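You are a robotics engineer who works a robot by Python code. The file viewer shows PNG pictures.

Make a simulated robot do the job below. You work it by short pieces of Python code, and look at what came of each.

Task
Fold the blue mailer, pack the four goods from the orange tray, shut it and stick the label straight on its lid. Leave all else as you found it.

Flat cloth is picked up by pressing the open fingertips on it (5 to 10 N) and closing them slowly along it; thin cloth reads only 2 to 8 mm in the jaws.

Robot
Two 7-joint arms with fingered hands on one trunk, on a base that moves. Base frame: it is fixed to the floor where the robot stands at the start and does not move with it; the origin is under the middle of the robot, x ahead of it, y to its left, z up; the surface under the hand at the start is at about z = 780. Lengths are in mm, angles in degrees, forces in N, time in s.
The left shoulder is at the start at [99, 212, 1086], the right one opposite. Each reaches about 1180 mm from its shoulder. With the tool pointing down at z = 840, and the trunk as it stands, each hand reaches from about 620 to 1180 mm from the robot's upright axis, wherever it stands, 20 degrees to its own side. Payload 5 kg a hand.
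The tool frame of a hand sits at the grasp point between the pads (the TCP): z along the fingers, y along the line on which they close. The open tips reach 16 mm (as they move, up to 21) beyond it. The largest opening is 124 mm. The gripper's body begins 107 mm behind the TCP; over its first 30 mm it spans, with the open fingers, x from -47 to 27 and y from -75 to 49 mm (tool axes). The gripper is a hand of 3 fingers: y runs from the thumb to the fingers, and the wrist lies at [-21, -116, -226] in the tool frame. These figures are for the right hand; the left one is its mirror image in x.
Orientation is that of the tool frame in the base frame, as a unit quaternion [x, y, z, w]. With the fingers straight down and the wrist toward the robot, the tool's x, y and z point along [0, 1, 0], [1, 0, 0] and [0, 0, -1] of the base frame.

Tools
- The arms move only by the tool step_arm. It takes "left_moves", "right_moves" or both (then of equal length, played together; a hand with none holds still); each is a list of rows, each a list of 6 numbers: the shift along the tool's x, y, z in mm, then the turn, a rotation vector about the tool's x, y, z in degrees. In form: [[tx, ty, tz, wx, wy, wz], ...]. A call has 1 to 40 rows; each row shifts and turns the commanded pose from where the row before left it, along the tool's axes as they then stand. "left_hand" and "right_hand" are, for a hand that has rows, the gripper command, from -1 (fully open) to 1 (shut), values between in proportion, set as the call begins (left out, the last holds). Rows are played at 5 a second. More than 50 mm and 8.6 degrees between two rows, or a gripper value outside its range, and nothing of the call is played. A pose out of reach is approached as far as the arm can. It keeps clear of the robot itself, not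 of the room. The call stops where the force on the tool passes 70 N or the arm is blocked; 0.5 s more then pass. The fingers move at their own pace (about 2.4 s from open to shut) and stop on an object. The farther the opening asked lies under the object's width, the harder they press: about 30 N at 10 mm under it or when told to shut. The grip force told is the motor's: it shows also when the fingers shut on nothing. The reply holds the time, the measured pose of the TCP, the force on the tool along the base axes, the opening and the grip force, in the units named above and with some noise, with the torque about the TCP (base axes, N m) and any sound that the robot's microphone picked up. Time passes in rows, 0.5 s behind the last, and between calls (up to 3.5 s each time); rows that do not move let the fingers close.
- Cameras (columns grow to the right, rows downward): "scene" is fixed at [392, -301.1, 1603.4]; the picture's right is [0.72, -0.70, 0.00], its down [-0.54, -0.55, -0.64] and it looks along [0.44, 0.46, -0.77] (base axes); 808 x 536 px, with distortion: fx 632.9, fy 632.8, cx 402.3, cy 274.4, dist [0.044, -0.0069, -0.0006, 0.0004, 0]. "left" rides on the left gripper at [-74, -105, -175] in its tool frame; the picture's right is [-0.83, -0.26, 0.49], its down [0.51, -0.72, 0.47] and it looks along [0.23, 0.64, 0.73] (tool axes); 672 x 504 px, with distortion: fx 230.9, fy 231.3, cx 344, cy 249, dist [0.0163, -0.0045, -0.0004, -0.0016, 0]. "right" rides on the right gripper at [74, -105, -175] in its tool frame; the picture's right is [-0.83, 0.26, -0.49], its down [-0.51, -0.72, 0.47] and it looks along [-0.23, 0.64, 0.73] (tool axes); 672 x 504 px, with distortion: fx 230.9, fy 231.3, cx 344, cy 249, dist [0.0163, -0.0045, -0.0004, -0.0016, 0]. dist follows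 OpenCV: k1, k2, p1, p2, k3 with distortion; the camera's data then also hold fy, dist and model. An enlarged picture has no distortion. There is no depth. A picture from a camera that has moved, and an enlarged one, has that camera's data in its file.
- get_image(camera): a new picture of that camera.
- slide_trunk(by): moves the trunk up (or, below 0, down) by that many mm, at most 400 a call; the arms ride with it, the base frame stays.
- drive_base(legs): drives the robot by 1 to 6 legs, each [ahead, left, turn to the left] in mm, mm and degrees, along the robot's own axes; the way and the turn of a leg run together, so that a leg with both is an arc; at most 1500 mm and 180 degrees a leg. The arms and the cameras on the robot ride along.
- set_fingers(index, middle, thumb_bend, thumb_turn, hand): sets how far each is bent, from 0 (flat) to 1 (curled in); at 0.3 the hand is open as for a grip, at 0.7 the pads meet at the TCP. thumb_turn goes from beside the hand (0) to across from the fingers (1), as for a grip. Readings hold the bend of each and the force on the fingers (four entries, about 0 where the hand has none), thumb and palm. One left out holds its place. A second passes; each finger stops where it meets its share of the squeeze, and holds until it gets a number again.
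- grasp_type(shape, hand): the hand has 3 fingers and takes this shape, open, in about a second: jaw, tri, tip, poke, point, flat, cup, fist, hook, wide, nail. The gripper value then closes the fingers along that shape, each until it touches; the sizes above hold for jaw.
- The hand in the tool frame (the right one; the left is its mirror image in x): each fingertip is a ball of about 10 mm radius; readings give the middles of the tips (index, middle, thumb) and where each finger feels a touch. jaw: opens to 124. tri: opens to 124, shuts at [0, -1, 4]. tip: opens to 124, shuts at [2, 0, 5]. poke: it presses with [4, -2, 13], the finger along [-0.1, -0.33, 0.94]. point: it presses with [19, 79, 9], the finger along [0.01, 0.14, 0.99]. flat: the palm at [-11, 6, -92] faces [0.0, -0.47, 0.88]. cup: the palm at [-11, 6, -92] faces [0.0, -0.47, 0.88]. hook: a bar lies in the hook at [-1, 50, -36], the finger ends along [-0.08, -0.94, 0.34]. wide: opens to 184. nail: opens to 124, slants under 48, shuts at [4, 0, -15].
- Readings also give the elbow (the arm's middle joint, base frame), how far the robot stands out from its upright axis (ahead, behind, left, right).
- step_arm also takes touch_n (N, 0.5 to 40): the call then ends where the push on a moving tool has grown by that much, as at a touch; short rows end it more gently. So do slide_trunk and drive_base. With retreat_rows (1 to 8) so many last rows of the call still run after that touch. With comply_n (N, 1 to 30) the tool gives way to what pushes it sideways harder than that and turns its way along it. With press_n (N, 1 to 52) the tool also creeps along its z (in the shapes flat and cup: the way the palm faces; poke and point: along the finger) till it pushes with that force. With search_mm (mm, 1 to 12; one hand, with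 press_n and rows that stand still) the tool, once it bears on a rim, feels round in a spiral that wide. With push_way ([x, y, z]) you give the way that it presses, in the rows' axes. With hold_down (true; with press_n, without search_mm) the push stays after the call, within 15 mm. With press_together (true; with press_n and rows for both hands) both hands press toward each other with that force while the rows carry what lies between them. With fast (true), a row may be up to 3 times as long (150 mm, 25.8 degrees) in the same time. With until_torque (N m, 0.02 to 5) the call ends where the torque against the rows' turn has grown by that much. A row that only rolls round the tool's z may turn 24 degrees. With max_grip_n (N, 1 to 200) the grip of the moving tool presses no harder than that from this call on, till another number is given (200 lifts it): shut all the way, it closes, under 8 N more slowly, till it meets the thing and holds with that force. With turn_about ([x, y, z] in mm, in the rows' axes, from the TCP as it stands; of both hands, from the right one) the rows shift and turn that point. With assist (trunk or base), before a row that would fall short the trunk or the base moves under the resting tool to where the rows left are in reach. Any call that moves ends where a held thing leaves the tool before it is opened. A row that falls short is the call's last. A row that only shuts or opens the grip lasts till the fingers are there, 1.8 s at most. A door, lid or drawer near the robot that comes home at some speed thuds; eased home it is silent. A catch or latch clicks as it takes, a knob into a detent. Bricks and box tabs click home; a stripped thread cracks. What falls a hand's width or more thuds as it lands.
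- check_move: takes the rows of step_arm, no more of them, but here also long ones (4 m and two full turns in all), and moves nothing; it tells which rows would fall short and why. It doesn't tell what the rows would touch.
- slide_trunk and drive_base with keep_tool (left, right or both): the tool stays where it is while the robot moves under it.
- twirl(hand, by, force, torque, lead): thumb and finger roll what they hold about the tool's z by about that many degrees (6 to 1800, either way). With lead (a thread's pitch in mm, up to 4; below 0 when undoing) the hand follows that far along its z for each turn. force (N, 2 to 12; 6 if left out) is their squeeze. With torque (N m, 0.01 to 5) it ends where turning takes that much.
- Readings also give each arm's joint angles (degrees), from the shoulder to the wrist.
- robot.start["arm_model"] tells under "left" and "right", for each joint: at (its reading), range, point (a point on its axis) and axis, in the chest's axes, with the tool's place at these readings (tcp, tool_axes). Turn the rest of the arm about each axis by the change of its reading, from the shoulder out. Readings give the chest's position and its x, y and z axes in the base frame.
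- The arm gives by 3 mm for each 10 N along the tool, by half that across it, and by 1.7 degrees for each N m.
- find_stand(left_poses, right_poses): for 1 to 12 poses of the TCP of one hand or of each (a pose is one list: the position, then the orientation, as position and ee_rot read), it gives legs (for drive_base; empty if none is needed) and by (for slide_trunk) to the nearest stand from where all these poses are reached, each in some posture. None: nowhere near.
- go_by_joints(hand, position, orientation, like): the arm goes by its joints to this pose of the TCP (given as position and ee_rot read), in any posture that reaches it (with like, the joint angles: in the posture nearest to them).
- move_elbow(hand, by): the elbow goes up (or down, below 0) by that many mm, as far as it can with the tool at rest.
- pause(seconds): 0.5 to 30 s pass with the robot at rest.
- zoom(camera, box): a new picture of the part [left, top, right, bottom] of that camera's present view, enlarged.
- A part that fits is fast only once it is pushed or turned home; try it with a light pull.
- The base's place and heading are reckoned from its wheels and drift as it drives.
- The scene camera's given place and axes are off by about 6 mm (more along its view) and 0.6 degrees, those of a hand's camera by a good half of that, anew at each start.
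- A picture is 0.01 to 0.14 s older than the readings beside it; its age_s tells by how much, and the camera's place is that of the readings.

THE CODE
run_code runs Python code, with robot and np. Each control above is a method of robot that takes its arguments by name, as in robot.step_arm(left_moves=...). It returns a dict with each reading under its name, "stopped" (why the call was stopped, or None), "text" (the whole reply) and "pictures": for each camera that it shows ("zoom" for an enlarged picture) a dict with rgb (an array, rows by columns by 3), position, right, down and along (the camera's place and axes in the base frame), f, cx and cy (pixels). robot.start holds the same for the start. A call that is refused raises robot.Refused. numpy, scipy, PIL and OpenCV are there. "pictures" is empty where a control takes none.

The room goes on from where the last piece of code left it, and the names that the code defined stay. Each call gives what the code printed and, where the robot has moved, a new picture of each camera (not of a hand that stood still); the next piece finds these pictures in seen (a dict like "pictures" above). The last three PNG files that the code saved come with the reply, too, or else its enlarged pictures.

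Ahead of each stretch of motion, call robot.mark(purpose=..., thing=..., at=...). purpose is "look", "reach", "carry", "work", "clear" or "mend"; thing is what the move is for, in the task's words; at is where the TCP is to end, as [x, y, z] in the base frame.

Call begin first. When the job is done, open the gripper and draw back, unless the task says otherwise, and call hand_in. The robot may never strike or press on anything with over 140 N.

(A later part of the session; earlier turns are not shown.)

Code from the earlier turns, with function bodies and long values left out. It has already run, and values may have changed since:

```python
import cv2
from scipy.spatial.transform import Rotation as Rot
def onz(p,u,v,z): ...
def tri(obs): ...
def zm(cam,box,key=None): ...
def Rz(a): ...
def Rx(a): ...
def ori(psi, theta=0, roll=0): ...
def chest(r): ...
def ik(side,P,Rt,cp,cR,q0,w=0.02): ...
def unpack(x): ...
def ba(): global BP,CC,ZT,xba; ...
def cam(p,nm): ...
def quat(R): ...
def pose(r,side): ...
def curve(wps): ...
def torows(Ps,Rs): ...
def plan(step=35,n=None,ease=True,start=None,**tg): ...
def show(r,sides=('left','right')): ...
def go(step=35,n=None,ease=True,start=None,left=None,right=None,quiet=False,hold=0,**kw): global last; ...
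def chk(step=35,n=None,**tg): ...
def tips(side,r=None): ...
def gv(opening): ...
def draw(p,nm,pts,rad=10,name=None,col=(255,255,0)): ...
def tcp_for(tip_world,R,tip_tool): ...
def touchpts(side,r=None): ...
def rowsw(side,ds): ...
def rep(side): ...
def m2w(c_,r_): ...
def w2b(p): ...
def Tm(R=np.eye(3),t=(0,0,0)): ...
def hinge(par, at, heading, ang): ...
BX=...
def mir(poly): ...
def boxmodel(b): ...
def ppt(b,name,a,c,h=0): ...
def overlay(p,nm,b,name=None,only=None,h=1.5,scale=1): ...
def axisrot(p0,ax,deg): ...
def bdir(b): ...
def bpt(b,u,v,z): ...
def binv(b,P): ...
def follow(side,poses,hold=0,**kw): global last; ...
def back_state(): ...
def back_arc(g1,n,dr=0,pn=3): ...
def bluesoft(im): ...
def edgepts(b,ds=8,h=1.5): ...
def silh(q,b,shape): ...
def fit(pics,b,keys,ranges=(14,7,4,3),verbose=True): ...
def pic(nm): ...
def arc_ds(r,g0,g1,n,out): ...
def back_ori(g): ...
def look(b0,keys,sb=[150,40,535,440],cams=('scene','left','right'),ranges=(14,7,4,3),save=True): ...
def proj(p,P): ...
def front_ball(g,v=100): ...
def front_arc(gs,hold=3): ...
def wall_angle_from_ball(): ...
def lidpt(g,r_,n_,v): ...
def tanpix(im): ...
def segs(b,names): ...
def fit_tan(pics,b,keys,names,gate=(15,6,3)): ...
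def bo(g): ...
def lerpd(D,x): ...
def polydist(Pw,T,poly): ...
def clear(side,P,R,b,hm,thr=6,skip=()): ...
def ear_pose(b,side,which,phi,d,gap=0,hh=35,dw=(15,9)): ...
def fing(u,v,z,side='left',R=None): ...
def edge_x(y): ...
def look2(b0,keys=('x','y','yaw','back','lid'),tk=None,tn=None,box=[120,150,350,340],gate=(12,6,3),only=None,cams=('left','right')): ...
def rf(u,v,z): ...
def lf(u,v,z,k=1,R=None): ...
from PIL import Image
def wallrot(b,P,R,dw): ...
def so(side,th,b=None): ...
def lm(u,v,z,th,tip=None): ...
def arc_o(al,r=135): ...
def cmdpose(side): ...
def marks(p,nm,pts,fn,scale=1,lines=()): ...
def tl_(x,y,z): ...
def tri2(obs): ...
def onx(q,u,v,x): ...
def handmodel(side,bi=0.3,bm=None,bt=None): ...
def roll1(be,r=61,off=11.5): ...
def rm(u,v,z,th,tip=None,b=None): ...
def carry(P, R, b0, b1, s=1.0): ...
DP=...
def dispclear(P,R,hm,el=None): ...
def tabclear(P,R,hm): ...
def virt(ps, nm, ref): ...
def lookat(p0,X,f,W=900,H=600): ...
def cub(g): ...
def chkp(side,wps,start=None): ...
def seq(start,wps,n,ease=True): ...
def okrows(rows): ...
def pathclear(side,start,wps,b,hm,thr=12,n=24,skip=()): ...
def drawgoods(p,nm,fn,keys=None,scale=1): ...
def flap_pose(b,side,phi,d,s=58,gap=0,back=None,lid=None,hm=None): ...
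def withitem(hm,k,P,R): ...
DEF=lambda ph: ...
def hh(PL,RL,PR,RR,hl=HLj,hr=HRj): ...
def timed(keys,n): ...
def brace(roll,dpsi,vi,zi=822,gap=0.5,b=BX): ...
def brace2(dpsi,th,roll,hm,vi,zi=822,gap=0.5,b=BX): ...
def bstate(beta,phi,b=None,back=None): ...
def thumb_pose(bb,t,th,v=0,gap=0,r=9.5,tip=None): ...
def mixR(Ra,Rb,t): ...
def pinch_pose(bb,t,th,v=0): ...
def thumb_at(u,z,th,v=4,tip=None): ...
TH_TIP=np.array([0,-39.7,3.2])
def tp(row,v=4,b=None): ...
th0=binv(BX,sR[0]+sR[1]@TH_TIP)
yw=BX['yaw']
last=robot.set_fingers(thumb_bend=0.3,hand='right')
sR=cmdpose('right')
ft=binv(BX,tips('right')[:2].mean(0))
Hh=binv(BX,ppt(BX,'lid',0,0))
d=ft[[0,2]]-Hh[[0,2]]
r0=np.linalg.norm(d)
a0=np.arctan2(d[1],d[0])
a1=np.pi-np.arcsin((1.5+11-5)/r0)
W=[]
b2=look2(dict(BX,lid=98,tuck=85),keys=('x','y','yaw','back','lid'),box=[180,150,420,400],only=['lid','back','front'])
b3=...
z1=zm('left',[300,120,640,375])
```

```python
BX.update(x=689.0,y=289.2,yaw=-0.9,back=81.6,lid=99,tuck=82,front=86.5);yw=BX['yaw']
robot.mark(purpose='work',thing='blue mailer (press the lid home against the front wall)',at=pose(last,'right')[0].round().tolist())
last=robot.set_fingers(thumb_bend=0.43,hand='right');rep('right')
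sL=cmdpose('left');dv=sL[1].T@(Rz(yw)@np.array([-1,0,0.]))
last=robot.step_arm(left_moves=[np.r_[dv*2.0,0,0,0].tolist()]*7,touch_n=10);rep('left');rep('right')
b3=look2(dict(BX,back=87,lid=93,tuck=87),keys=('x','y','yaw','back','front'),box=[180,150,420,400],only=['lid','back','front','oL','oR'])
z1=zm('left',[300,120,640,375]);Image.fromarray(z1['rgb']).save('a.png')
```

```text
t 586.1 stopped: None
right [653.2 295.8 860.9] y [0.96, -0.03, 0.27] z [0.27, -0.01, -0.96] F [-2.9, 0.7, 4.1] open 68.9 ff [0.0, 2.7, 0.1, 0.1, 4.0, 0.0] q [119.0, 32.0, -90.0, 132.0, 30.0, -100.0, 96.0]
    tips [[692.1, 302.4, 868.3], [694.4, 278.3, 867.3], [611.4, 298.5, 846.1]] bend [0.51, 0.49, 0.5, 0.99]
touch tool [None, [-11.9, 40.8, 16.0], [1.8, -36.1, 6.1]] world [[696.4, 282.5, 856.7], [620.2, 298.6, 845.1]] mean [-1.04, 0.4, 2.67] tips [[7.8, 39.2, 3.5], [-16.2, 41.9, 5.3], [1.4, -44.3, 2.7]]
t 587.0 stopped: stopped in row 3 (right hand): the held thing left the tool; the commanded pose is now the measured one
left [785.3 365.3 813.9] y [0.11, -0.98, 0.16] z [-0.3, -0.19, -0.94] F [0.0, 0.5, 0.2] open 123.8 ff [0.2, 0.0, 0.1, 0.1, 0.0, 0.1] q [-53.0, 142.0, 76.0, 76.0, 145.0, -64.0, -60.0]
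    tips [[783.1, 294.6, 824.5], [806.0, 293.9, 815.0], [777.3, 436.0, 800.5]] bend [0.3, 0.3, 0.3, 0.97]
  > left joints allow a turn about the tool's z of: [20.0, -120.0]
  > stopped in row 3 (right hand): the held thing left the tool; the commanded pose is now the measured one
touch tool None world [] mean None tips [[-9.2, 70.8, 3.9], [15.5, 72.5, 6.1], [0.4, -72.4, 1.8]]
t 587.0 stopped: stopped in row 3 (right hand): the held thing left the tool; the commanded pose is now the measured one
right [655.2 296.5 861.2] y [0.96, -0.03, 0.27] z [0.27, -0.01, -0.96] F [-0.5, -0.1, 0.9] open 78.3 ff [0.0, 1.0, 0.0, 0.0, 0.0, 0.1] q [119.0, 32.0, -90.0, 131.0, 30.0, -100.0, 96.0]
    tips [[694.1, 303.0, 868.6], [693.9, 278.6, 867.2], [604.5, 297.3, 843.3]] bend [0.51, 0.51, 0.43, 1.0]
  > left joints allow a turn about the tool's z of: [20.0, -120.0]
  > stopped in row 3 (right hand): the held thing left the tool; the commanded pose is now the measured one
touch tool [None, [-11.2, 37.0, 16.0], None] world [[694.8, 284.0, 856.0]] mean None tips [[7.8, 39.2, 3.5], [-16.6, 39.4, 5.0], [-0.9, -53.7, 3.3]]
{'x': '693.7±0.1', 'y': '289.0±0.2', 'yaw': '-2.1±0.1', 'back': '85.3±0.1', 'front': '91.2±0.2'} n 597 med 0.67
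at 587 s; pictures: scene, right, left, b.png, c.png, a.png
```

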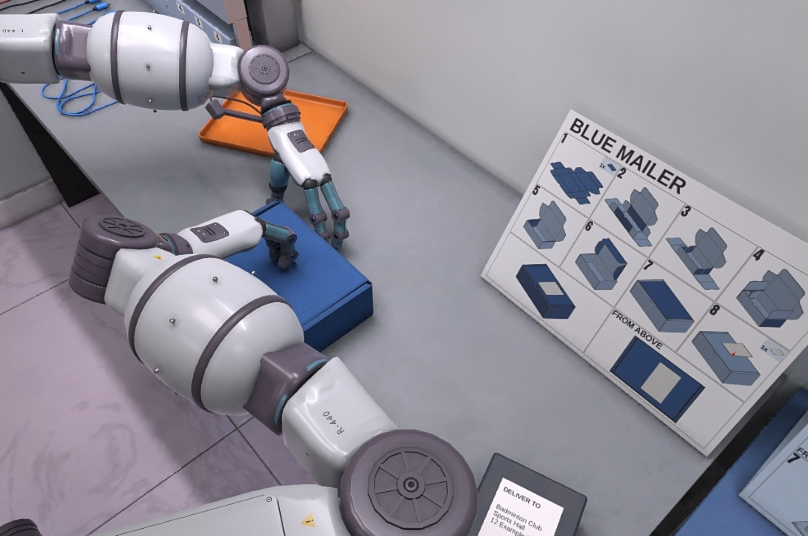

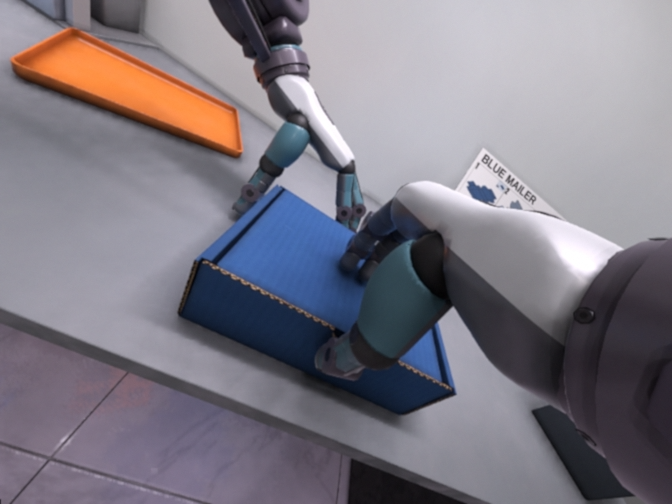

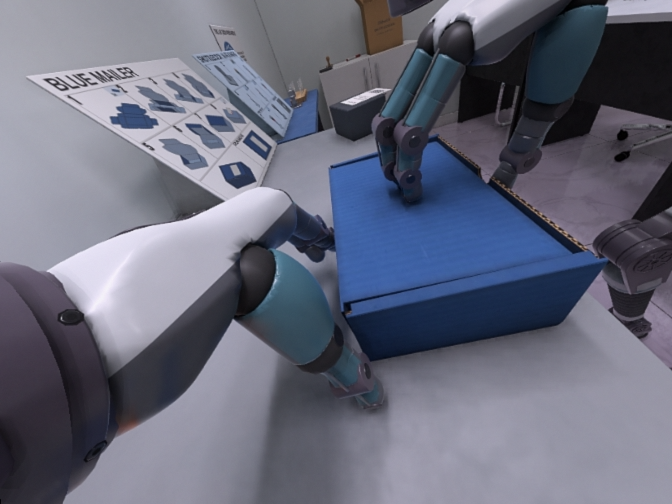

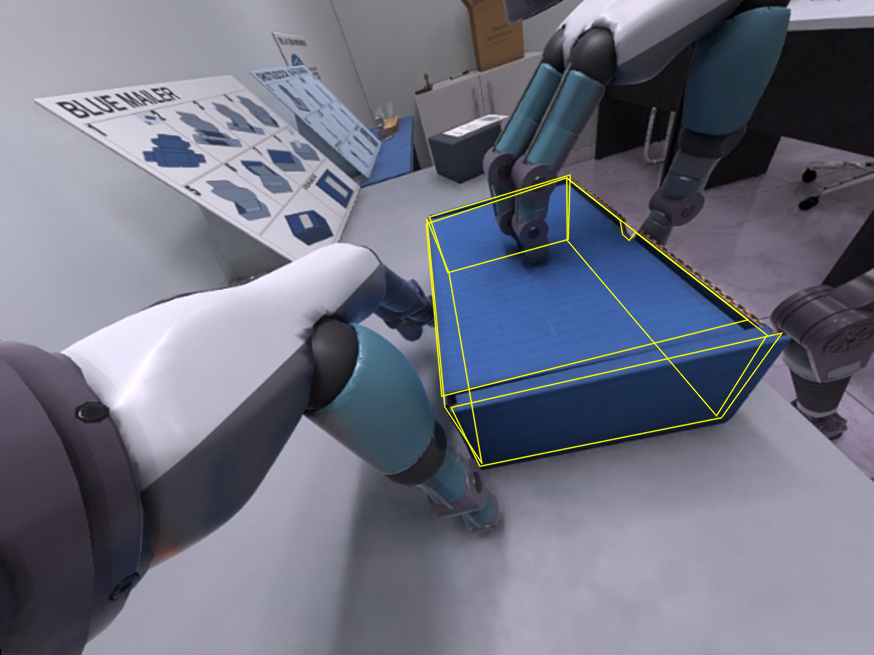

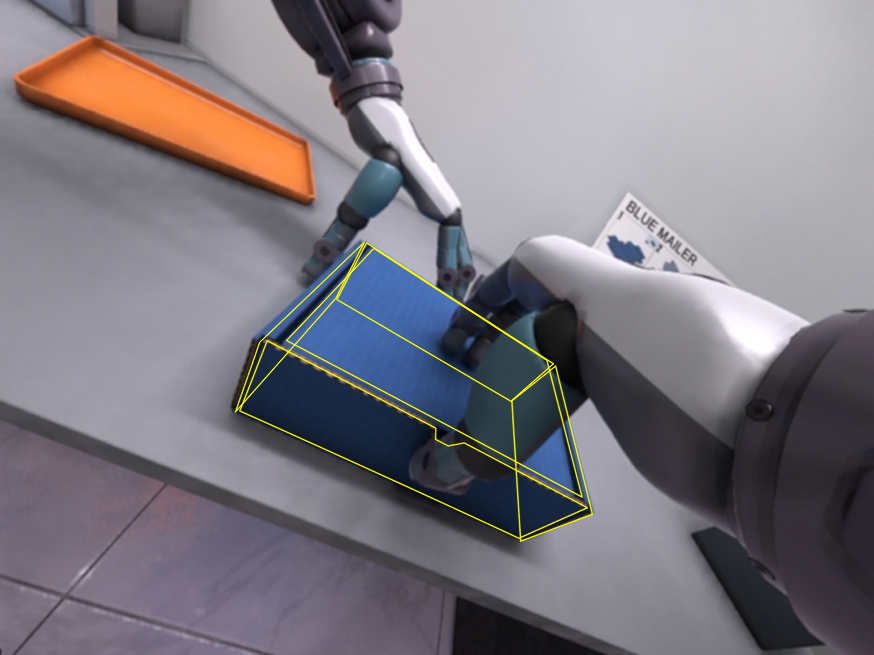

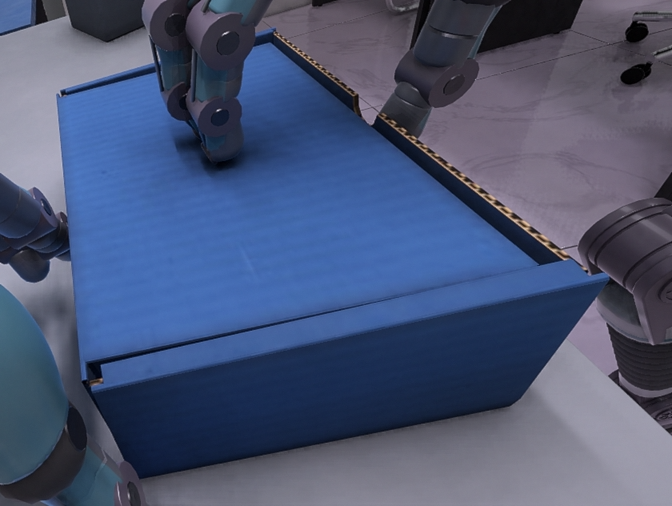

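```python
BX.update(x=693.7,y=289.0,yaw=-2.1,back=85.3,lid=95.2,tuck=86,front=91);yw=BX['yaw']
print(DP)
LN=np.array([586.3,-236.5,854.]);hd=18.2;e1=np.array([np.cos(np.radians(hd)),np.sin(np.radians(hd)),0])
sR=cmdpose('right')
for th in (55,68,80):
    Rg=ori(hd,th);Pg=LN+e1*10+[0,0,5]
    W=[(sR[0]+[-10,-10,70],sR[1]),(np.array([570,0,940.]),ori(8,45)),(Pg-e1*75+[0,0,10],Rg),(Pg,Rg)]
    print(th,chkp('right',W,start=sR))
    W+= [(Pg-e1*20+[0,0,70],Rg),(np.array([600,50,950.]),ori(8,th)),(bpt(BX,-40,-20,895),ori(yw,th))]
    print('   ',chkp('right',W,start=sR))
z1=zm('scene',[440,420,620,536]);Image.fromarray(z1['rgb']).save('a.png')
z2=zm('scene',[590,310,760,440]);Image.fromarray(z2['rgb']).save('b.png')
```

```text
[[ 600.  -172.   785. ]
 [ 600.  -172.   820. ]
 [ 600.  -172.   853. ]
 [ 605.3 -187.9  785. ]
 [ 605.3 -187.9  820. ]
 [ 605.3 -187.9  853. ]
 [ 610.6 -203.9  785. ]
 [ 610.6 -203.9  820. ]
 [ 610.6 -203.9  853. ]
 [ 615.9 -219.8  785. ]
 [ 615.9 -219.8  820. ]
 [ 615.9 -219.8  853. ]
 [ 621.2 -235.7  785. ]
 [ 621.2 -235.7  820. ]
 [ 621.2 -235.7  853. ]
 [ 626.5 -251.6  785. ]
 [ 626.5 -251.6  820. ]
 [ 626.5 -251.6  853. ]
 [ 631.8 -267.6  785. ]
 [ 631.8 -267.6  820. ]
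 [ 631.8 -267.6  853. ]
 [ 637.1 -283.5  785. ]
 [ 637.1 -283.5  820. ]
 [ 637.1 -283.5  853. ]
 [ 614.5 -167.3  785. ]
 [ 614.5 -167.3  820. ]
 [ 614.5 -167.3  853. ]
 [ 619.8 -183.2  785. ]
 [ 619.8 -183.2  820. ]
 [ 619.8 -183.2  853. ]
 [ 625.1 -199.1  785. ]
 [ 625.1 -199.1  820. ]
 [ 625.1 -199.1  853. ]
 [ 630.4 -215.1  785. ]
 [ 630.4 -215.1  820. ]
 [ 630.4 -215.1  853. ]
 [ 635.7 -231.   785. ]
 [ 635.7 -231.   820. ]
 [ 635.7 -231.   853. ]
 [ 641.  -246.9  785. ]
 [ 641.  -246.9  820. ]
 [ 641.  -246.9  853. ]
 [ 646.3 -262.9  785. ]
 [ 646.3 -262.9  820. ]
 [ 646.3 -262.9  853. ]
 [ 651.6 -278.8  785. ]
 [ 651.6 -278.8  820. ]
 [ 651.6 -278.8  853. ]
 [ 629.  -162.6  785. ]
 [ 629.  -162.6  820. ]
 [ 629.  -162.6  853. ]
 [ 634.3 -178.5  785. ]
 [ 634.3 -178.5  820. ]
 [ 634.3 -178.5  853. ]
 [ 639.6 -194.4  785. ]
 [ 639.6 -194.4  820. ]
 [ 639.6 -194.4  853. ]
 [ 644.9 -210.4  785. ]
 [ 644.9 -210.4  820. ]
 [ 644.9 -210.4  853. ]
 [ 650.2 -226.3  785. ]
 [ 650.2 -226.3  820. ]
 [ 650.2 -226.3  853. ]
 [ 655.5 -242.2  785. ]
 [ 655.5 -242.2  820. ]
 [ 655.5 -242.2  853. ]
 [ 660.8 -258.1  785. ]
 [ 660.8 -258.1  820. ]
 [ 660.8 -258.1  853. ]
 [ 666.1 -274.1  785. ]
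 [ 666.1 -274.1  820. ]
 [ 666.1 -274.1  853. ]
 [ 643.5 -157.9  785. ]
 [ 643.5 -157.9  820. ]
 [ 643.5 -157.9  853. ]
 [ 648.8 -173.8  785. ]
 [ 648.8 -173.8  820. ]
 [ 648.8 -173.8  853. ]
 [ 654.1 -189.7  785. ]
 [ 654.1 -189.7  820. ]
 [ 654.1 -189.7  853. ]
 [ 659.4 -205.6  785. ]
 [ 659.4 -205.6  820. ]
 [ 659.4 -205.6  853. ]
 [ 664.7 -221.6  785. ]
 [ 664.7 -221.6  820. ]
 [ 664.7 -221.6  853. ]
 [ 670.  -237.5  785. ]
 [ 670.  -237.5  820. ]
 [ 670.  -237.5  853. ]
 [ 675.3 -253.4  785. ]
 [ 675.3 -253.4  820. ]
 [ 675.3 -253.4  853. ]
 [ 680.6 -269.4  785. ]
 [ 680.6 -269.4  820. ]
 [ 680.6 -269.4  853. ]
 [ 658.1 -153.1  785. ]
 [ 658.1 -153.1  820. ]
 [ 658.1 -153.1  853. ]
 [ 663.4 -169.1  785. ]
 [ 663.4 -169.1  820. ]
 [ 663.4 -169.1  853. ]
 [ 668.7 -185.   785. ]
 [ 668.7 -185.   820. ]
 [ 668.7 -185.   853. ]
 [ 674.  -200.9  785. ]
 [ 674.  -200.9  820. ]
 [ 674.  -200.9  853. ]
 [ 679.3 -216.9  785. ]
 [ 679.3 -216.9  820. ]
 [ 679.3 -216.9  853. ]
 [ 684.6 -232.8  785. ]
 [ 684.6 -232.8  820. ]
 [ 684.6 -232.8  853. ]
 [ 689.9 -248.7  785. ]
 [ 689.9 -248.7  820. ]
 [ 689.9 -248.7  853. ]
 [ 695.2 -264.6  785. ]
 [ 695.2 -264.6  820. ]
 [ 695.2 -264.6  853. ]
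 [ 672.6 -148.4  785. ]
 [ 672.6 -148.4  820. ]
 [ 672.6 -148.4  853. ]
 [ 677.9 -164.4  785. ]
 [ 677.9 -164.4  820. ]
 [ 677.9 -164.4  853. ]
 [ 683.2 -180.3  785. ]
 [ 683.2 -180.3  820. ]
 [ 683.2 -180.3  853. ]
 [ 688.5 -196.2  785. ]
 [ 688.5 -196.2  820. ]
 [ 688.5 -196.2  853. ]
 [ 693.8 -212.1  785. ]
 [ 693.8 -212.1  820. ]
 [ 693.8 -212.1  853. ]
 [ 699.1 -228.1  785. ]
 [ 699.1 -228.1  820. ]
 [ 699.1 -228.1  853. ]
 [ 704.4 -244.   785. ]
 [ 704.4 -244.   820. ]
 [ 704.4 -244.   853. ]
 [ 709.7 -259.9  785. ]
 [ 709.7 -259.9  820. ]
 [ 709.7 -259.9  853. ]
 [ 687.1 -143.7  785. ]
 [ 687.1 -143.7  820. ]
 [ 687.1 -143.7  853. ]
 [ 692.4 -159.6  785. ]
 [ 692.4 -159.6  820. ]
 [ 692.4 -159.6  853. ]
 [ 697.7 -175.6  785. ]
 [ 697.7 -175.6  820. ]
 [ 697.7 -175.6  853. ]
 [ 703.  -191.5  785. ]
 [ 703.  -191.5  820. ]
 [ 703.  -191.5  853. ]
 [ 708.3 -207.4  785. ]
 [ 708.3 -207.4  820. ]
 [ 708.3 -207.4  853. ]
 [ 713.6 -223.4  785. ]
 [ 713.6 -223.4  820. ]
 [ 713.6 -223.4  853. ]
 [ 718.9 -239.3  785. ]
 [ 718.9 -239.3  820. ]
 [ 718.9 -239.3  853. ]
 [ 724.2 -255.2  785. ]
 [ 724.2 -255.2  820. ]
 [ 724.2 -255.2  853. ]
 [ 701.6 -139.   785. ]
 [ 701.6 -139.   820. ]
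 [ 701.6 -139.   853. ]
 [ 706.9 -154.9  785. ]
 [ 706.9 -154.9  820. ]
 [ 706.9 -154.9  853. ]
 [ 712.2 -170.9  785. ]
 [ 712.2 -170.9  820. ]
 [ 712.2 -170.9  853. ]
 [ 717.5 -186.8  785. ]
 [ 717.5 -186.8  820. ]
 [ 717.5 -186.8  853. ]
 [ 722.8 -202.7  785. ]
 [ 722.8 -202.7  820. ]
 [ 722.8 -202.7  853. ]
 [ 728.1 -218.6  785. ]
 [ 728.1 -218.6  820. ]
 [ 728.1 -218.6  853. ]
 [ 733.4 -234.6  785. ]
 [ 733.4 -234.6  820. ]
 [ 733.4 -234.6  853. ]
 [ 738.7 -250.5  785. ]
 [ 738.7 -250.5  820. ]
 [ 738.7 -250.5  853. ]
 [ 574.6 -201.   854. ]
 [ 589.8 -196.1  854. ]
 [ 579.3 -215.4  854. ]
 [ 594.6 -210.5  854. ]
 [ 584.  -229.8  854. ]
 [ 599.3 -224.9  854. ]
 [ 588.8 -244.2  854. ]
 [ 604.  -239.2  854. ]
 [ 593.5 -258.6  854. ]
 [ 608.7 -253.7  854. ]
 [ 598.2 -273.   854. ]
 [ 613.4 -268.1  854. ]]
55 8 rows: right hand would fall short: row 2, 3, 4, 5, 6, 7, 8 (row 2: joint 4 at its end (1 is at the shoulder); short by 20.0 mm and 2.0 degrees; another posture of the arm reaches the last pose; with assist the robot looks for a place from which the rows are in reach)
    14 rows: right hand would fall short: row 2, 3, 4, 5, 6, 7, 8, 9, 10, 11, 12, 13, 14 (row 2: joint 4 at its end (1 is at the shoulder); short by 20.0 mm and 2.0 degrees; another posture of the arm reaches the last pose; with assist the robot looks for a place from which the rows are in reach)
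68 8 rows: right hand would fall short: row 2, 3, 4, 5, 6, 7, 8 (row 2: joint 4 at its end (1 is at the shoulder); short by 20.0 mm and 2.0 degrees; another posture of the arm reaches the last pose; with assist the robot looks for a place from which the rows are in reach)
    14 rows: right hand would fall short: row 2, 3, 4, 5, 6, 7, 8, 9, 10, 11, 12, 13, 14 (row 2: joint 4 at its end (1 is at the shoulder); short by 20.0 mm and 2.0 degrees; another posture of the arm reaches the last pose; with assist the robot looks for a place from which the rows are in reach)
80 8 rows: right hand would fall short: row 2, 3, 4, 5, 6, 7, 8 (row 2: joint 4 at its end (1 is at the shoulder); short by 20.0 mm and 2.0 degrees; another posture of the arm reaches the last pose; with assist the robot looks for a place from which the rows are in reach)
    14 rows: right hand would fall short: row 2, 3, 4, 5, 6, 7, 8, 9, 10, 11, 12, 13, 14 (row 2: joint 4 at its end (1 is at the shoulder); short by 20.0 mm and 2.0 degrees; another posture of the arm reaches the last pose; with assist the robot looks for a place from which the rows are in reach)
at 587 s; pictures: scene, a.png, b.png
```

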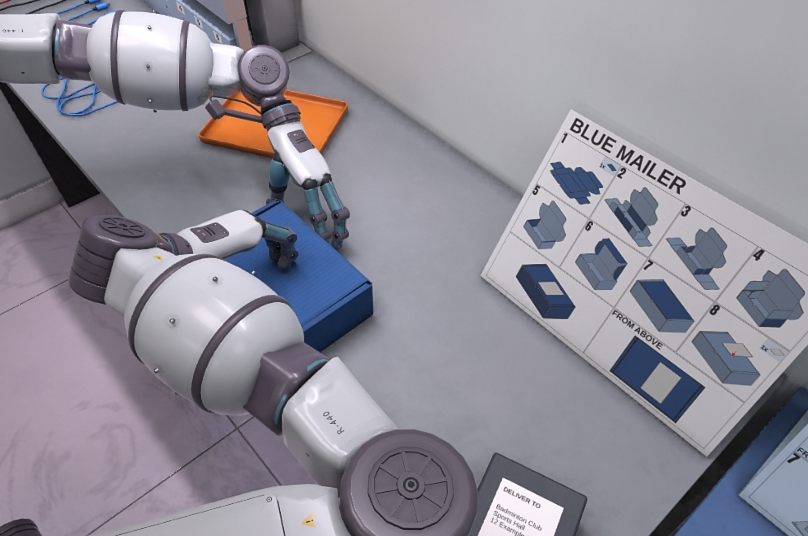

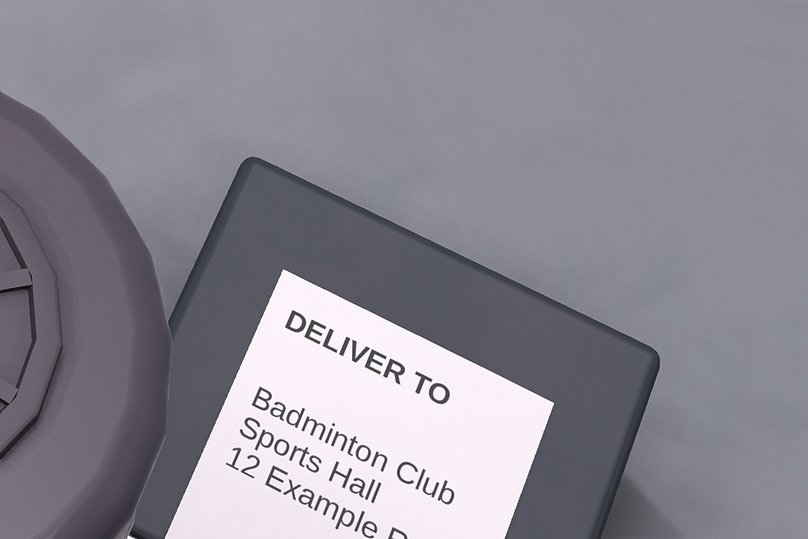

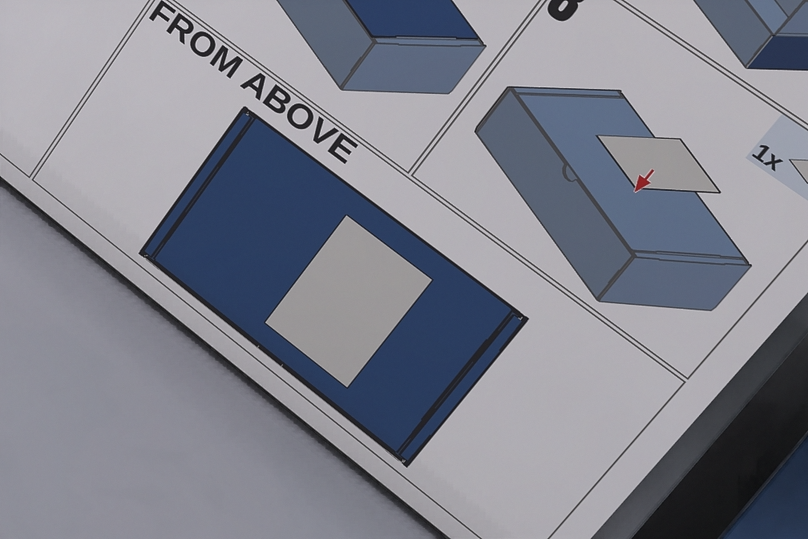

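```python
def pq(P,R): return np.r_[P,Rot.from_matrix(R).as_quat()].tolist()
for th in (55,68):
    Rg=ori(hd,th);Pg=LN+e1*10+[0,0,5]
    ps_=[pq(Pg-e1*70+[0,0,5],Rg),pq(Pg,Rg),pq(bpt(BX,-40,-20,895),ori(yw,th))]
    print(th,robot.find_stand(right_poses=ps_)['text'])
    print(th,robot.find_stand(right_poses=ps_+[pq([570,0,940],ori(8,th))])['text'])
cp,cR=chest(last);print(cp,cR.round(2),[ (k,last[k]) for k in last if 'robot' in k or 'trunk' in k or 'stands' in k])
q0=np.array(last['right_joint angles'])
def ik2(side,P,Rt,cp,cR,q0,w=0.3):
    return ik(side,P,Rt,cp,cR,q0,w)
for dx,dy in ((0,0),(-100,0),(-150,0),(-200,0),(-150,-100),(-200,-150)):
    th=68;Rg=ori(hd,th);Pg=LN+e1*10+[0,0,5];q=q0.copy();print(dx,dy)
    for P,R in [(np.array([645,280,930.]),ori(0,25)),(np.array([600,120,945.]),ori(5,45)),(np.array([560,-60,930.]),ori(10,58)),(Pg-e1*70+[0,0,5],Rg),(Pg,Rg),(np.array([600,0,950.]),ori(8,th)),(bpt(BX,-40,-20,895),ori(yw,th))]:
        q,e,el=ik2('right',P,R,cp+[dx,dy,0],cR,q);print('   ',q.round().tolist(),round(e,1),el.round())
```

```text
55 legs: []
by: 0.0
55 legs: []
by: 200.0
68 legs: []
by: 0.0
68 legs: []
by: 100.0
[  80.7  272.9 1105.8] [[ 0.8 -0.   0.6]
 [ 0.   1.   0. ]
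 [-0.6  0.   0.8]] [('trunk travel left (down, up)', [-282.0, 281.0]), ('robot x, y, heading', [-1.8, 270.8, 0.0]), ('stands out', [922.0, 296.0, 570.0, 505.0])]
0 0
    [128.0, 34.0, -93.0, 138.0, 29.0, -101.0, 99.0] 0.0 [ 512. -179. 1105.]
    [127.0, 64.0, -107.0, 144.0, -6.0, -72.0, 98.0] 79.4 [ 338. -354. 1089.]
    [116.0, 104.0, -111.0, 144.0, -62.0, -40.0, 131.0] 27.7 [  13. -411. 1096.]
    [17.0, 116.0, -52.0, 121.0, -90.0, -90.0, 172.0] 18.7 [ 178. -381. 1262.]
    [26.0, 108.0, -46.0, 119.0, -90.0, -74.0, 172.0] 12.1 [ 145. -401. 1213.]
    [45.0, 87.0, -43.0, 144.0, -61.0, -60.0, 121.0] 22.4 [ 132. -415. 1052.]
    [61.0, 29.0, -62.0, 134.0, -60.0, -76.0, 67.0] 0.0 [ 299. -141.  709.]
-100 0
    [124.0, 35.0, -89.0, 125.0, 27.0, -90.0, 90.0] 0.0 [ 410. -183. 1082.]
    [115.0, 63.0, -91.0, 142.0, -3.0, -74.0, 90.0] 0.0 [ 243. -348. 1048.]
    [107.0, 92.0, -95.0, 138.0, -44.0, -44.0, 120.0] 0.0 [  12. -418. 1086.]
    [35.0, 104.0, -48.0, 116.0, -90.0, -66.0, 172.0] 23.6 [  24. -409. 1184.]
    [20.0, 98.0, -25.0, 111.0, -90.0, -56.0, 172.0] 15.9 [  42. -415. 1131.]
    [52.0, 74.0, -36.0, 136.0, -47.0, -49.0, 107.0] 0.1 [  67. -393.  958.]
    [66.0, 26.0, -56.0, 123.0, -54.0, -68.0, 70.0] 0.0 [ 235. -124.  721.]
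-150 0
    [123.0, 34.0, -88.0, 118.0, 26.0, -85.0, 86.0] 0.0 [ 363. -177. 1077.]
    [114.0, 61.0, -88.0, 135.0, -2.0, -69.0, 89.0] 0.0 [ 209. -338. 1043.]
    [105.0, 87.0, -91.0, 133.0, -41.0, -42.0, 119.0] 0.0 [   3. -415. 1073.]
    [34.0, 99.0, -41.0, 112.0, -90.0, -58.0, 172.0] 24.9 [ -24. -415. 1142.]
    [100.0, 88.0, -96.0, 106.0, -93.0, -46.0, 172.0] 18.7 [  -7. -416. 1068.]
    [106.0, 76.0, -93.0, 130.0, -47.0, -56.0, 118.0] 0.0 [  90. -394. 1041.]
    [97.0, 34.0, -87.0, 117.0, -42.0, -85.0, 92.0] 0.0 [ 313. -176.  894.]
-200 0
    [123.0, 33.0, -88.0, 111.0, 27.0, -80.0, 83.0] 0.0 [ 319. -166. 1074.]
    [114.0, 58.0, -86.0, 128.0, -1.0, -65.0, 88.0] 0.0 [ 177. -325. 1038.]
    [103.0, 82.0, -86.0, 127.0, -38.0, -40.0, 117.0] 0.0 [  -9. -408. 1058.]
    [9.0, 95.0, -10.0, 107.0, -90.0, -51.0, 172.0] 26.7 [ -56. -416. 1107.]
    [106.0, 83.0, -101.0, 101.0, -91.0, -44.0, 172.0] 21.7 [ -17. -409. 1057.]
    [112.0, 72.0, -97.0, 124.0, -46.0, -54.0, 121.0] 0.0 [  76. -381. 1045.]
    [102.0, 33.0, -90.0, 111.0, -39.0, -83.0, 97.0] 0.0 [ 284. -166.  924.]
-150 -100
    [125.0, 22.0, -90.0, 111.0, 27.0, -90.0, 90.0] 0.0 [ 405. -183. 1084.]
    [118.0, 46.0, -92.0, 133.0, -2.0, -81.0, 91.0] 0.0 [ 299. -361. 1043.]
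    [107.0, 76.0, -93.0, 137.0, -33.0, -55.0, 107.0] 0.0 [  89. -494. 1045.]
    [96.0, 92.0, -96.0, 118.0, -91.0, -48.0, 165.0] 0.1 [ -38. -518. 1082.]
    [95.0, 84.0, -92.0, 113.0, -87.0, -45.0, 162.0] 0.0 [  19. -511. 1051.]
    [104.0, 64.0, -90.0, 132.0, -42.0, -66.0, 107.0] 0.0 [ 171. -453. 1004.]
    [95.0, 22.0, -85.0, 110.0, -44.0, -88.0, 87.0] 0.0 [ 342. -181.  861.]
-200 -150
    [124.0, 15.0, -89.0, 100.0, 27.0, -86.0, 87.0] 0.0 [ 368. -178. 1081.]
    [118.0, 39.0, -91.0, 124.0, -1.0, -80.0, 90.0] 0.0 [ 290. -359. 1039.]
    [108.0, 66.0, -91.0, 132.0, -28.0, -58.0, 103.0] 0.0 [ 112. -512. 1024.]
    [98.0, 85.0, -95.0, 117.0, -83.0, -46.0, 156.0] 0.1 [ -32. -562. 1054.]
    [97.0, 77.0, -90.0, 110.0, -80.0, -43.0, 154.0] 0.0 [  24. -546. 1025.]
    [105.0, 55.0, -89.0, 125.0, -39.0, -66.0, 104.0] 0.0 [ 182. -460.  988.]
    [98.0, 15.0, -85.0, 99.0, -42.0, -85.0, 90.0] 0.0 [ 315. -176.  875.]
at 587 s; pictures: scene
```

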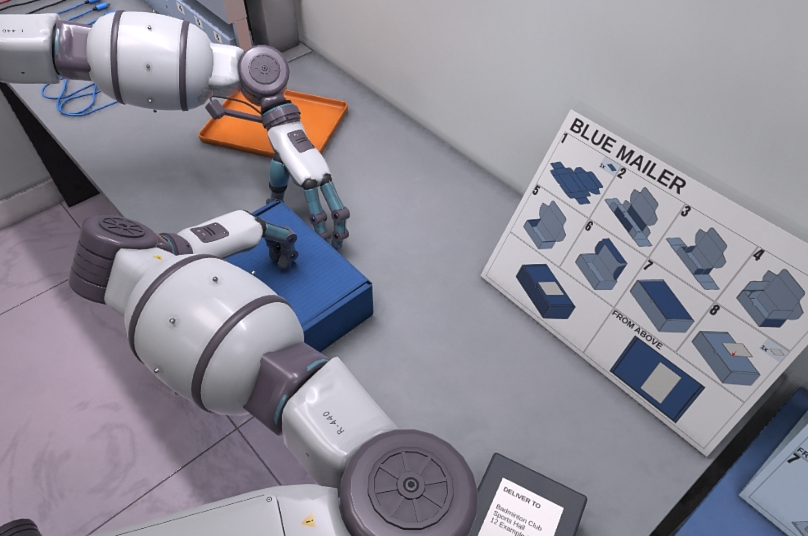

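```python
sR=cmdpose('right')
for th in (60,68):
  for dps in (0,-10,-20):
    Rg=ori(hd+dps,th);Pg=LN+e1*10+[0,0,5];ea=np.array([np.cos(np.radians(hd+dps)),np.sin(np.radians(hd+dps)),0])
    W=[(sR[0]+[10,-5,70],sR[1]),(np.array([720,120,950.]),ori(0,30)),(np.array([690,-80,950.]),ori(4,45)),(np.array([570,-220,935.]),ori(hd+dps,th-5)),(Pg-ea*55+[0,0,10],Rg),(Pg,Rg)]
    print(th,dps,chkp('right',W,start=sR))
    W+= [(Pg-e1*10+[0,0,70],Rg),(np.array([700,-120,950.]),ori(8+dps,th)),(np.array([760,80,950.]),ori(4+dps,th)),(bpt(BX,-10,-60,930),ori(yw+dps,th)),(bpt(BX,-40,-20,895),ori(yw+dps,th))]
    print('      ',chkp('right',W,start=sR))
```

```text
60 0 9 rows: every row is in reach
       17 rows: every row is in reach
60 -10 9 rows: every row is in reach
       17 rows: every row is in reach
60 -20 9 rows: every row is in reach
       17 rows: every row is in reach
68 0 9 rows: every row is in reach
       17 rows: every row is in reach
68 -10 9 rows: every row is in reach
       17 rows: every row is in reach
68 -20 9 rows: every row is in reach
       17 rows: every row is in reach
at 587 s; pictures: scene
```

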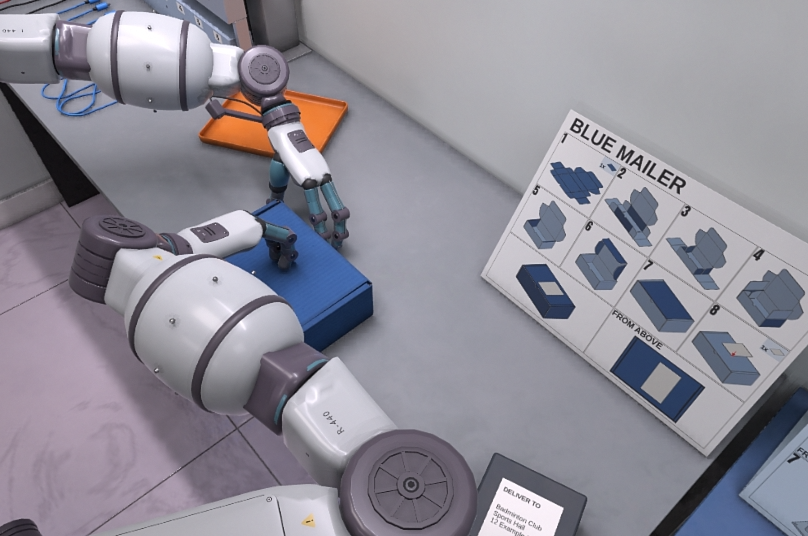

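```python
thg=68;Rg=ori(hd,thg);Pg=LN+e1*10+[0,0,5]
W=[(sR[0]+[-2,0,35],sR[1]),(sR[0]+[12,-25,75],ori(-1,18)),(np.array([715,120,950.]),ori(0,30)),(np.array([685,-80,950.]),ori(4,45)),(np.array([572,-218,935.]),ori(hd-2,thg-6)),(Pg-e1*55+[0,0,8],Rg)]
mv=plan(step=36,start={'right':sR},right=W);print(len(mv['right_moves']));t=robot.check_move(**mv)['text'];print(t);assert 'every row' in t
HRm=handmodel('right',0.44);fR,_=curve([sR]+W);Ps,Rs=fR(np.linspace(0,1,41))
print(min((dispclear(P,R,HRm)[1] for P,R in zip(Ps,Rs))),[clear('right',P,R,BX,HRm,thr=4) for P,R in zip(Ps[:6],Rs[:6])])
robot.mark(purpose='reach',thing='label',at=W[-1][0].round().tolist())
last=robot.step_arm(**mv,right_hand=-0.3);rep('right');print(last['right_elbow'])
z1=zm('left',[300,120,640,375]);Image.fromarray(z1['rgb']).save('a.png')
z2=zm('scene',[160,170,400,400]);Image.fromarray(z2['rgb']).save('b.png')
```

```text
20
every row is in reach
right fingertips at the last pose, as now bent (base frame): [[558.0, -237.0, 902.0], [566.0, -259.0, 901.0], [527.0, -258.0, 816.0]]
32 [{'front': ('thumbtip', -0.3), 'lid': ('middletip', 1.5)}, {'front': ('thumbtip', 3.9)}, {}, {}, {}, {}]
t 594.1 stopped: None
right [ 543.6 -250.5  868.4] y [0.35, 0.11, 0.93] z [0.88, 0.29, -0.37] F [-0.7, 0.2, 0.5] open 79.2 ff [0.0, 0.1, 0.0, 0.0, 0.0, 0.0] q [16.0, 19.0, 50.0, 120.0, 116.0, -47.0, -66.0]
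    tips [[562.4, -235.8, 913.3], [570.7, -258.8, 913.1], [528.1, -255.6, 820.1]] bend [0.44, 0.44, 0.45, 0.99]
  > right joints allow a turn about the tool's z of: [30.0, -160.0]
touch tool None world [] mean None tips [[8.3, 50.0, 4.3], [-16.2, 50.1, 5.1], [-0.1, -50.9, 2.6]]
[-28.0, -121.5, 665.7]
at 594 s; pictures: scene, right, a.png, b.png
```

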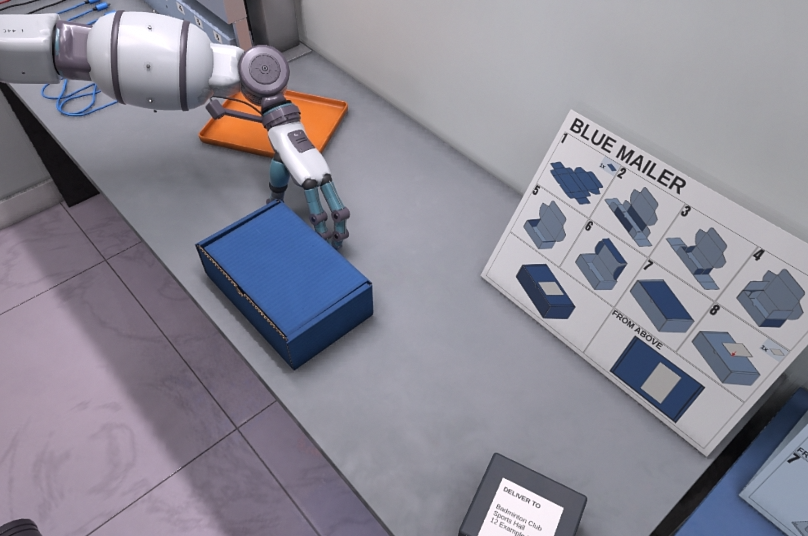

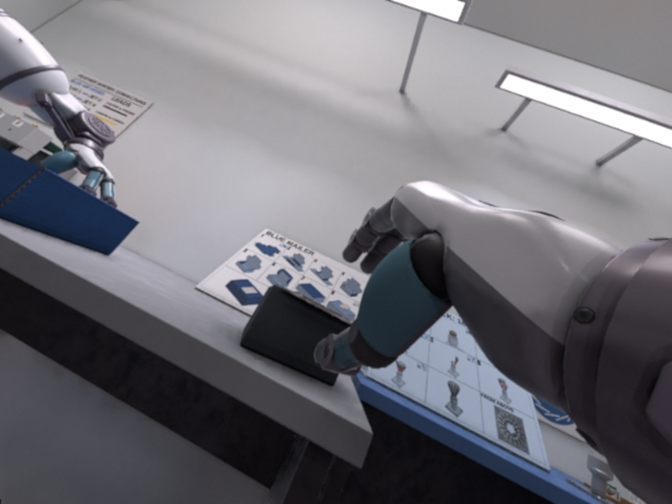

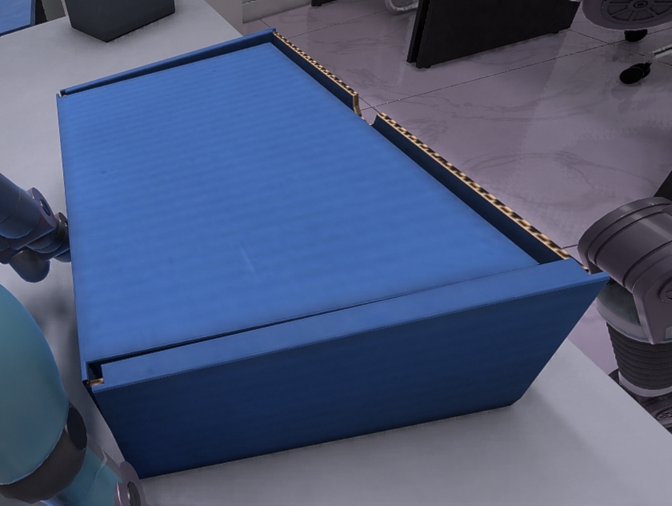

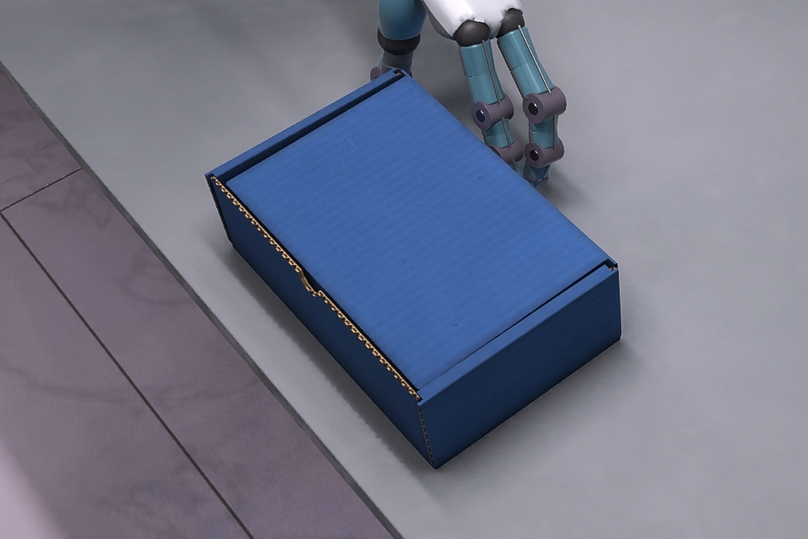

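```python
zr=zm('right',[235,255,375,360]);zl=zm('left',[320,75,410,143])
TL=np.array([683,-166.4,854.]);TR=np.array([706.9,-239,854.]);BL=np.array([574.6,-201,854.]);BR=np.array([598,-272,854.])
def mk(p,nm,pts,fn,gain=1.0):
    q=cam(p,nm);im=np.clip((p['rgb']/255.)**gain*255,0,255).astype(np.uint8).copy()
    for u in proj(q,np.array(pts)): cv2.circle(im,(int(round(u[0]*16)),int(round(u[1]*16))),3*16,(255,0,0),1,cv2.LINE_AA,4)
    Image.fromarray(im).save(fn);return proj(q,np.array(pts)).round(1)
print(mk(zr,'right',[TL,TR,BL,BR],'a.png',0.6));print(mk(zl,'left',[TL,TR,BL,BR],'b.png',0.8))
```

```text
[[237.5 186.7]
 [443.8 295.2]
 [297.9 188.6]
 [576.8 337.3]]
[[237.9 229.7]
 [145.3 212.2]
 [525.3 110.5]
 [412.8 103.9]]
at 594 s; pictures: a.png, b.png
```

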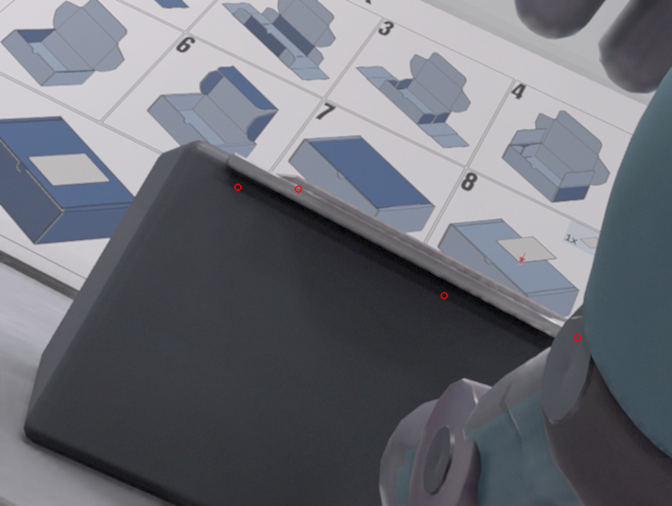

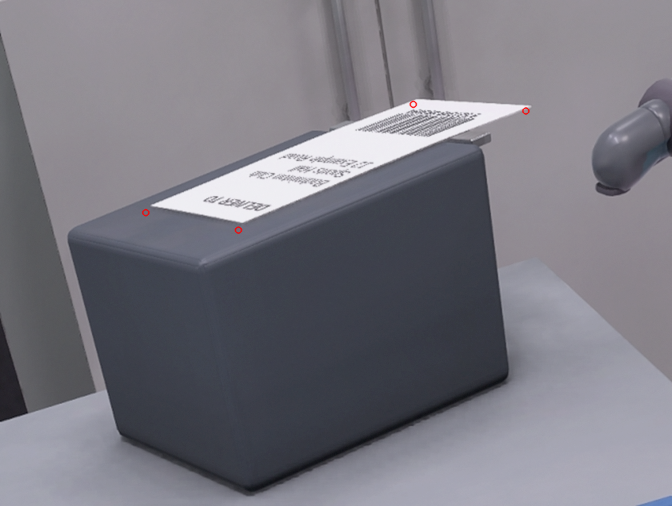

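```python
zr2=zm('right',[270,278,326,320]);im=(np.clip(zr2['rgb']/255.,0,1)**0.8*255).astype(np.uint8);Image.fromarray(im).save('a.png')
qr=cam(zr,'right');ql=cam(zl,'left')
zs=zm('scene',[440,420,620,536]);qs=cam(zs,'scene')
print('BL',tri([(qr,277,174),(ql,531,105)]))
print('TL',tri([(qs,283,270),(ql,242,222.5)]));print('TR',tri([(qs,554,403),(ql,151,207)]))
for z_ in (854,856,858): print(z_,onz(ql,531,105,z_).round(1),onz(ql,416,99,z_).round(1),onz(qs,283,270,z_).round(1),onz(qs,554,403,z_).round(1))
print(qr['position'],ql['position'])
```

```text
BL (array([ 573.9, -195.6,  855.4]), [array([ 2. , -2.5]), array([0.2, 2.3])])
TL (array([ 682. , -166.7,  855.9]), [array([-2.4,  2. ]), array([-2.5, -0.3])])
TR (array([ 705.6, -238.9,  855.5]), [array([-3.5,  3.2]), array([-3.3, -0.5])])
854 [ 571.1 -206.4  854. ] [ 595.2 -278.8  854. ] [ 683.6 -166.5  854. ] [ 707.6 -238.9  854. ]
856 [ 573.8 -196.   856. ] [ 597.5 -267.3  856. ] [ 682.8 -166.8  856. ] [ 706.7 -239.1  856. ]
858 [ 576.5 -185.6  858. ] [ 599.9 -255.9  858. ] [ 682.  -167.1  858. ] [ 705.9 -239.2  858. ]
[ 325.3 -241.4  836.3] [754.9 495.7 989.1]
at 594 s; pictures: a.png
```

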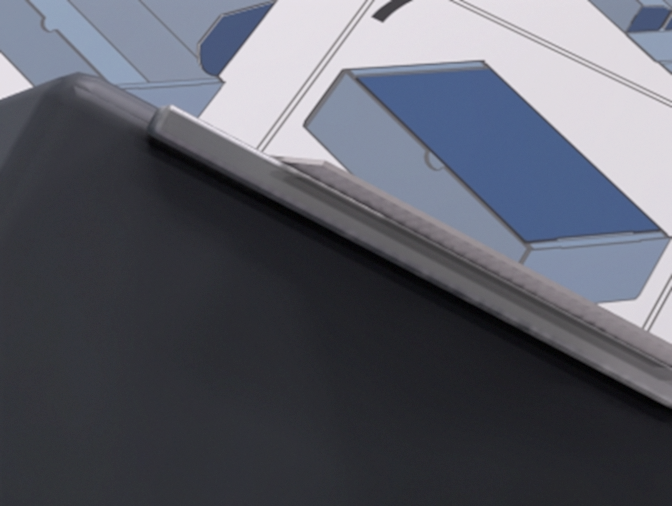

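```python
qr2=cam(zr2,'right')
zl2=zm('left',[372,82,400,103]);Image.fromarray(zl2['rgb']).save('a.png');ql2=cam(zl2,'left')
XB=tri([(qr2,325,161),(ql,531,105)]);print('BL',XB)
XP=tri([(qr2,170,105),(ql,491,135)]);print('plate',XP)
e2=np.array([-e1[1],e1[0],0]);T0=np.array([682.5,-166.7,855.7])
for X in (XB[0],XP[0]): print((X-T0)@e1,(X-T0)@e2,X[2])
print(np.degrees(np.arctan2(*(T0-XB[0])[[1,0]])))
```

```text
BL (array([ 572.8, -199.6,  855.8]), [array([-3.6,  4.6]), array([-0.2, -1.7])])
plate (array([ 592.2, -180.8,  855.2]), [array([-6.5,  7.8]), array([-0.4, -3.2])])
-114.47292340128526 2.9579649255247933 855.8013073211367
-90.22779199898915 14.822147733209228 855.1555744854282
16.719814153674054
at 594 s; pictures: a.png
```

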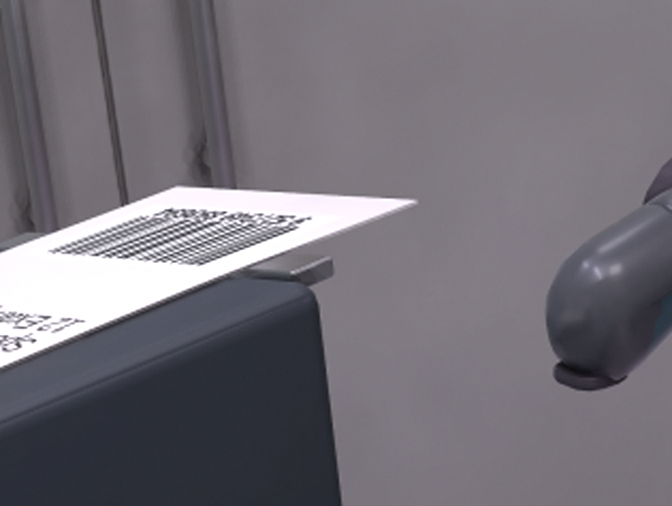

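```python
LN=XB[0]-38*e2;LN[2]=855.6;print(LN)
thg=80;Rg=ori(hd,thg);Pg=tcp_for(LN+e1*11,Rg,(0,-2.5,4.0));print(Pg)
sR=cmdpose('right');err=pose(last,'right')[0]-sR[0];print('reach error',err)
W=[(Pg-e1*22+[0,0,1]-err*0.7,ori(hd,77)),(Pg-err*0.7,Rg)]
mv=plan(n=8,start={'right':sR},right=W);t=robot.check_move(**mv)['text'];print(t);assert 'every row' in t
robot.mark(purpose='reach',thing='label',at=Pg.round().tolist())
last=robot.step_arm(**mv,right_hand=0.45);rep('right')
print('tips vs label (along, across, z)',[[round(float((t_-LN)@e1),1),round(float((t_-LN)@e2),1),round(float(t_[2]-LN[2]),1)] for t_ in tips('right')])
zl2=zm('left',[360,72,420,117]);Image.fromarray(zl2['rgb']).save('a.png')
zr2=zm('right',[250,230,400,343]);Image.fromarray(zr2['rgb']).save('b.png')
```

```text
[ 584.7 -235.7  855.6]
[ 591.8 -233.4  858.8]
reach error [ 0.5 -0.3  1.1]
every row is in reach
right fingertips at the last pose, as now bent (base frame): [[601.0, -222.0, 906.0], [609.0, -244.0, 906.0], [586.0, -235.0, 807.0]]
t 596.2 stopped: None
right [ 590.3 -234.1  858.4] y [0.17, 0.05, 0.98] z [0.94, 0.3, -0.18] F [0.0, -0.3, -0.1] open 32.2 ff [0.0, 0.0, 0.0, 0.0, 0.0, 0.0] q [27.0, 11.0, 47.0, 113.0, 121.0, -51.0, -79.0]
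    tips [[596.9, -223.5, 884.4], [605.0, -246.4, 884.0], [589.8, -234.5, 830.3]] bend [0.59, 0.59, 0.6, 1.0]
  > right joints allow a turn about the tool's z of: [40.0, -140.0]
touch tool None world [] mean None tips [[8.0, 27.3, 4.8], [-16.3, 27.0, 5.5], [-0.2, -27.8, 4.4]]
tips vs label (along, across, z) [[15.4, 7.8, 28.8], [16.0, -16.5, 28.4], [5.2, -0.4, -25.3]]
at 596 s; pictures: scene, right, a.png, b.png
```

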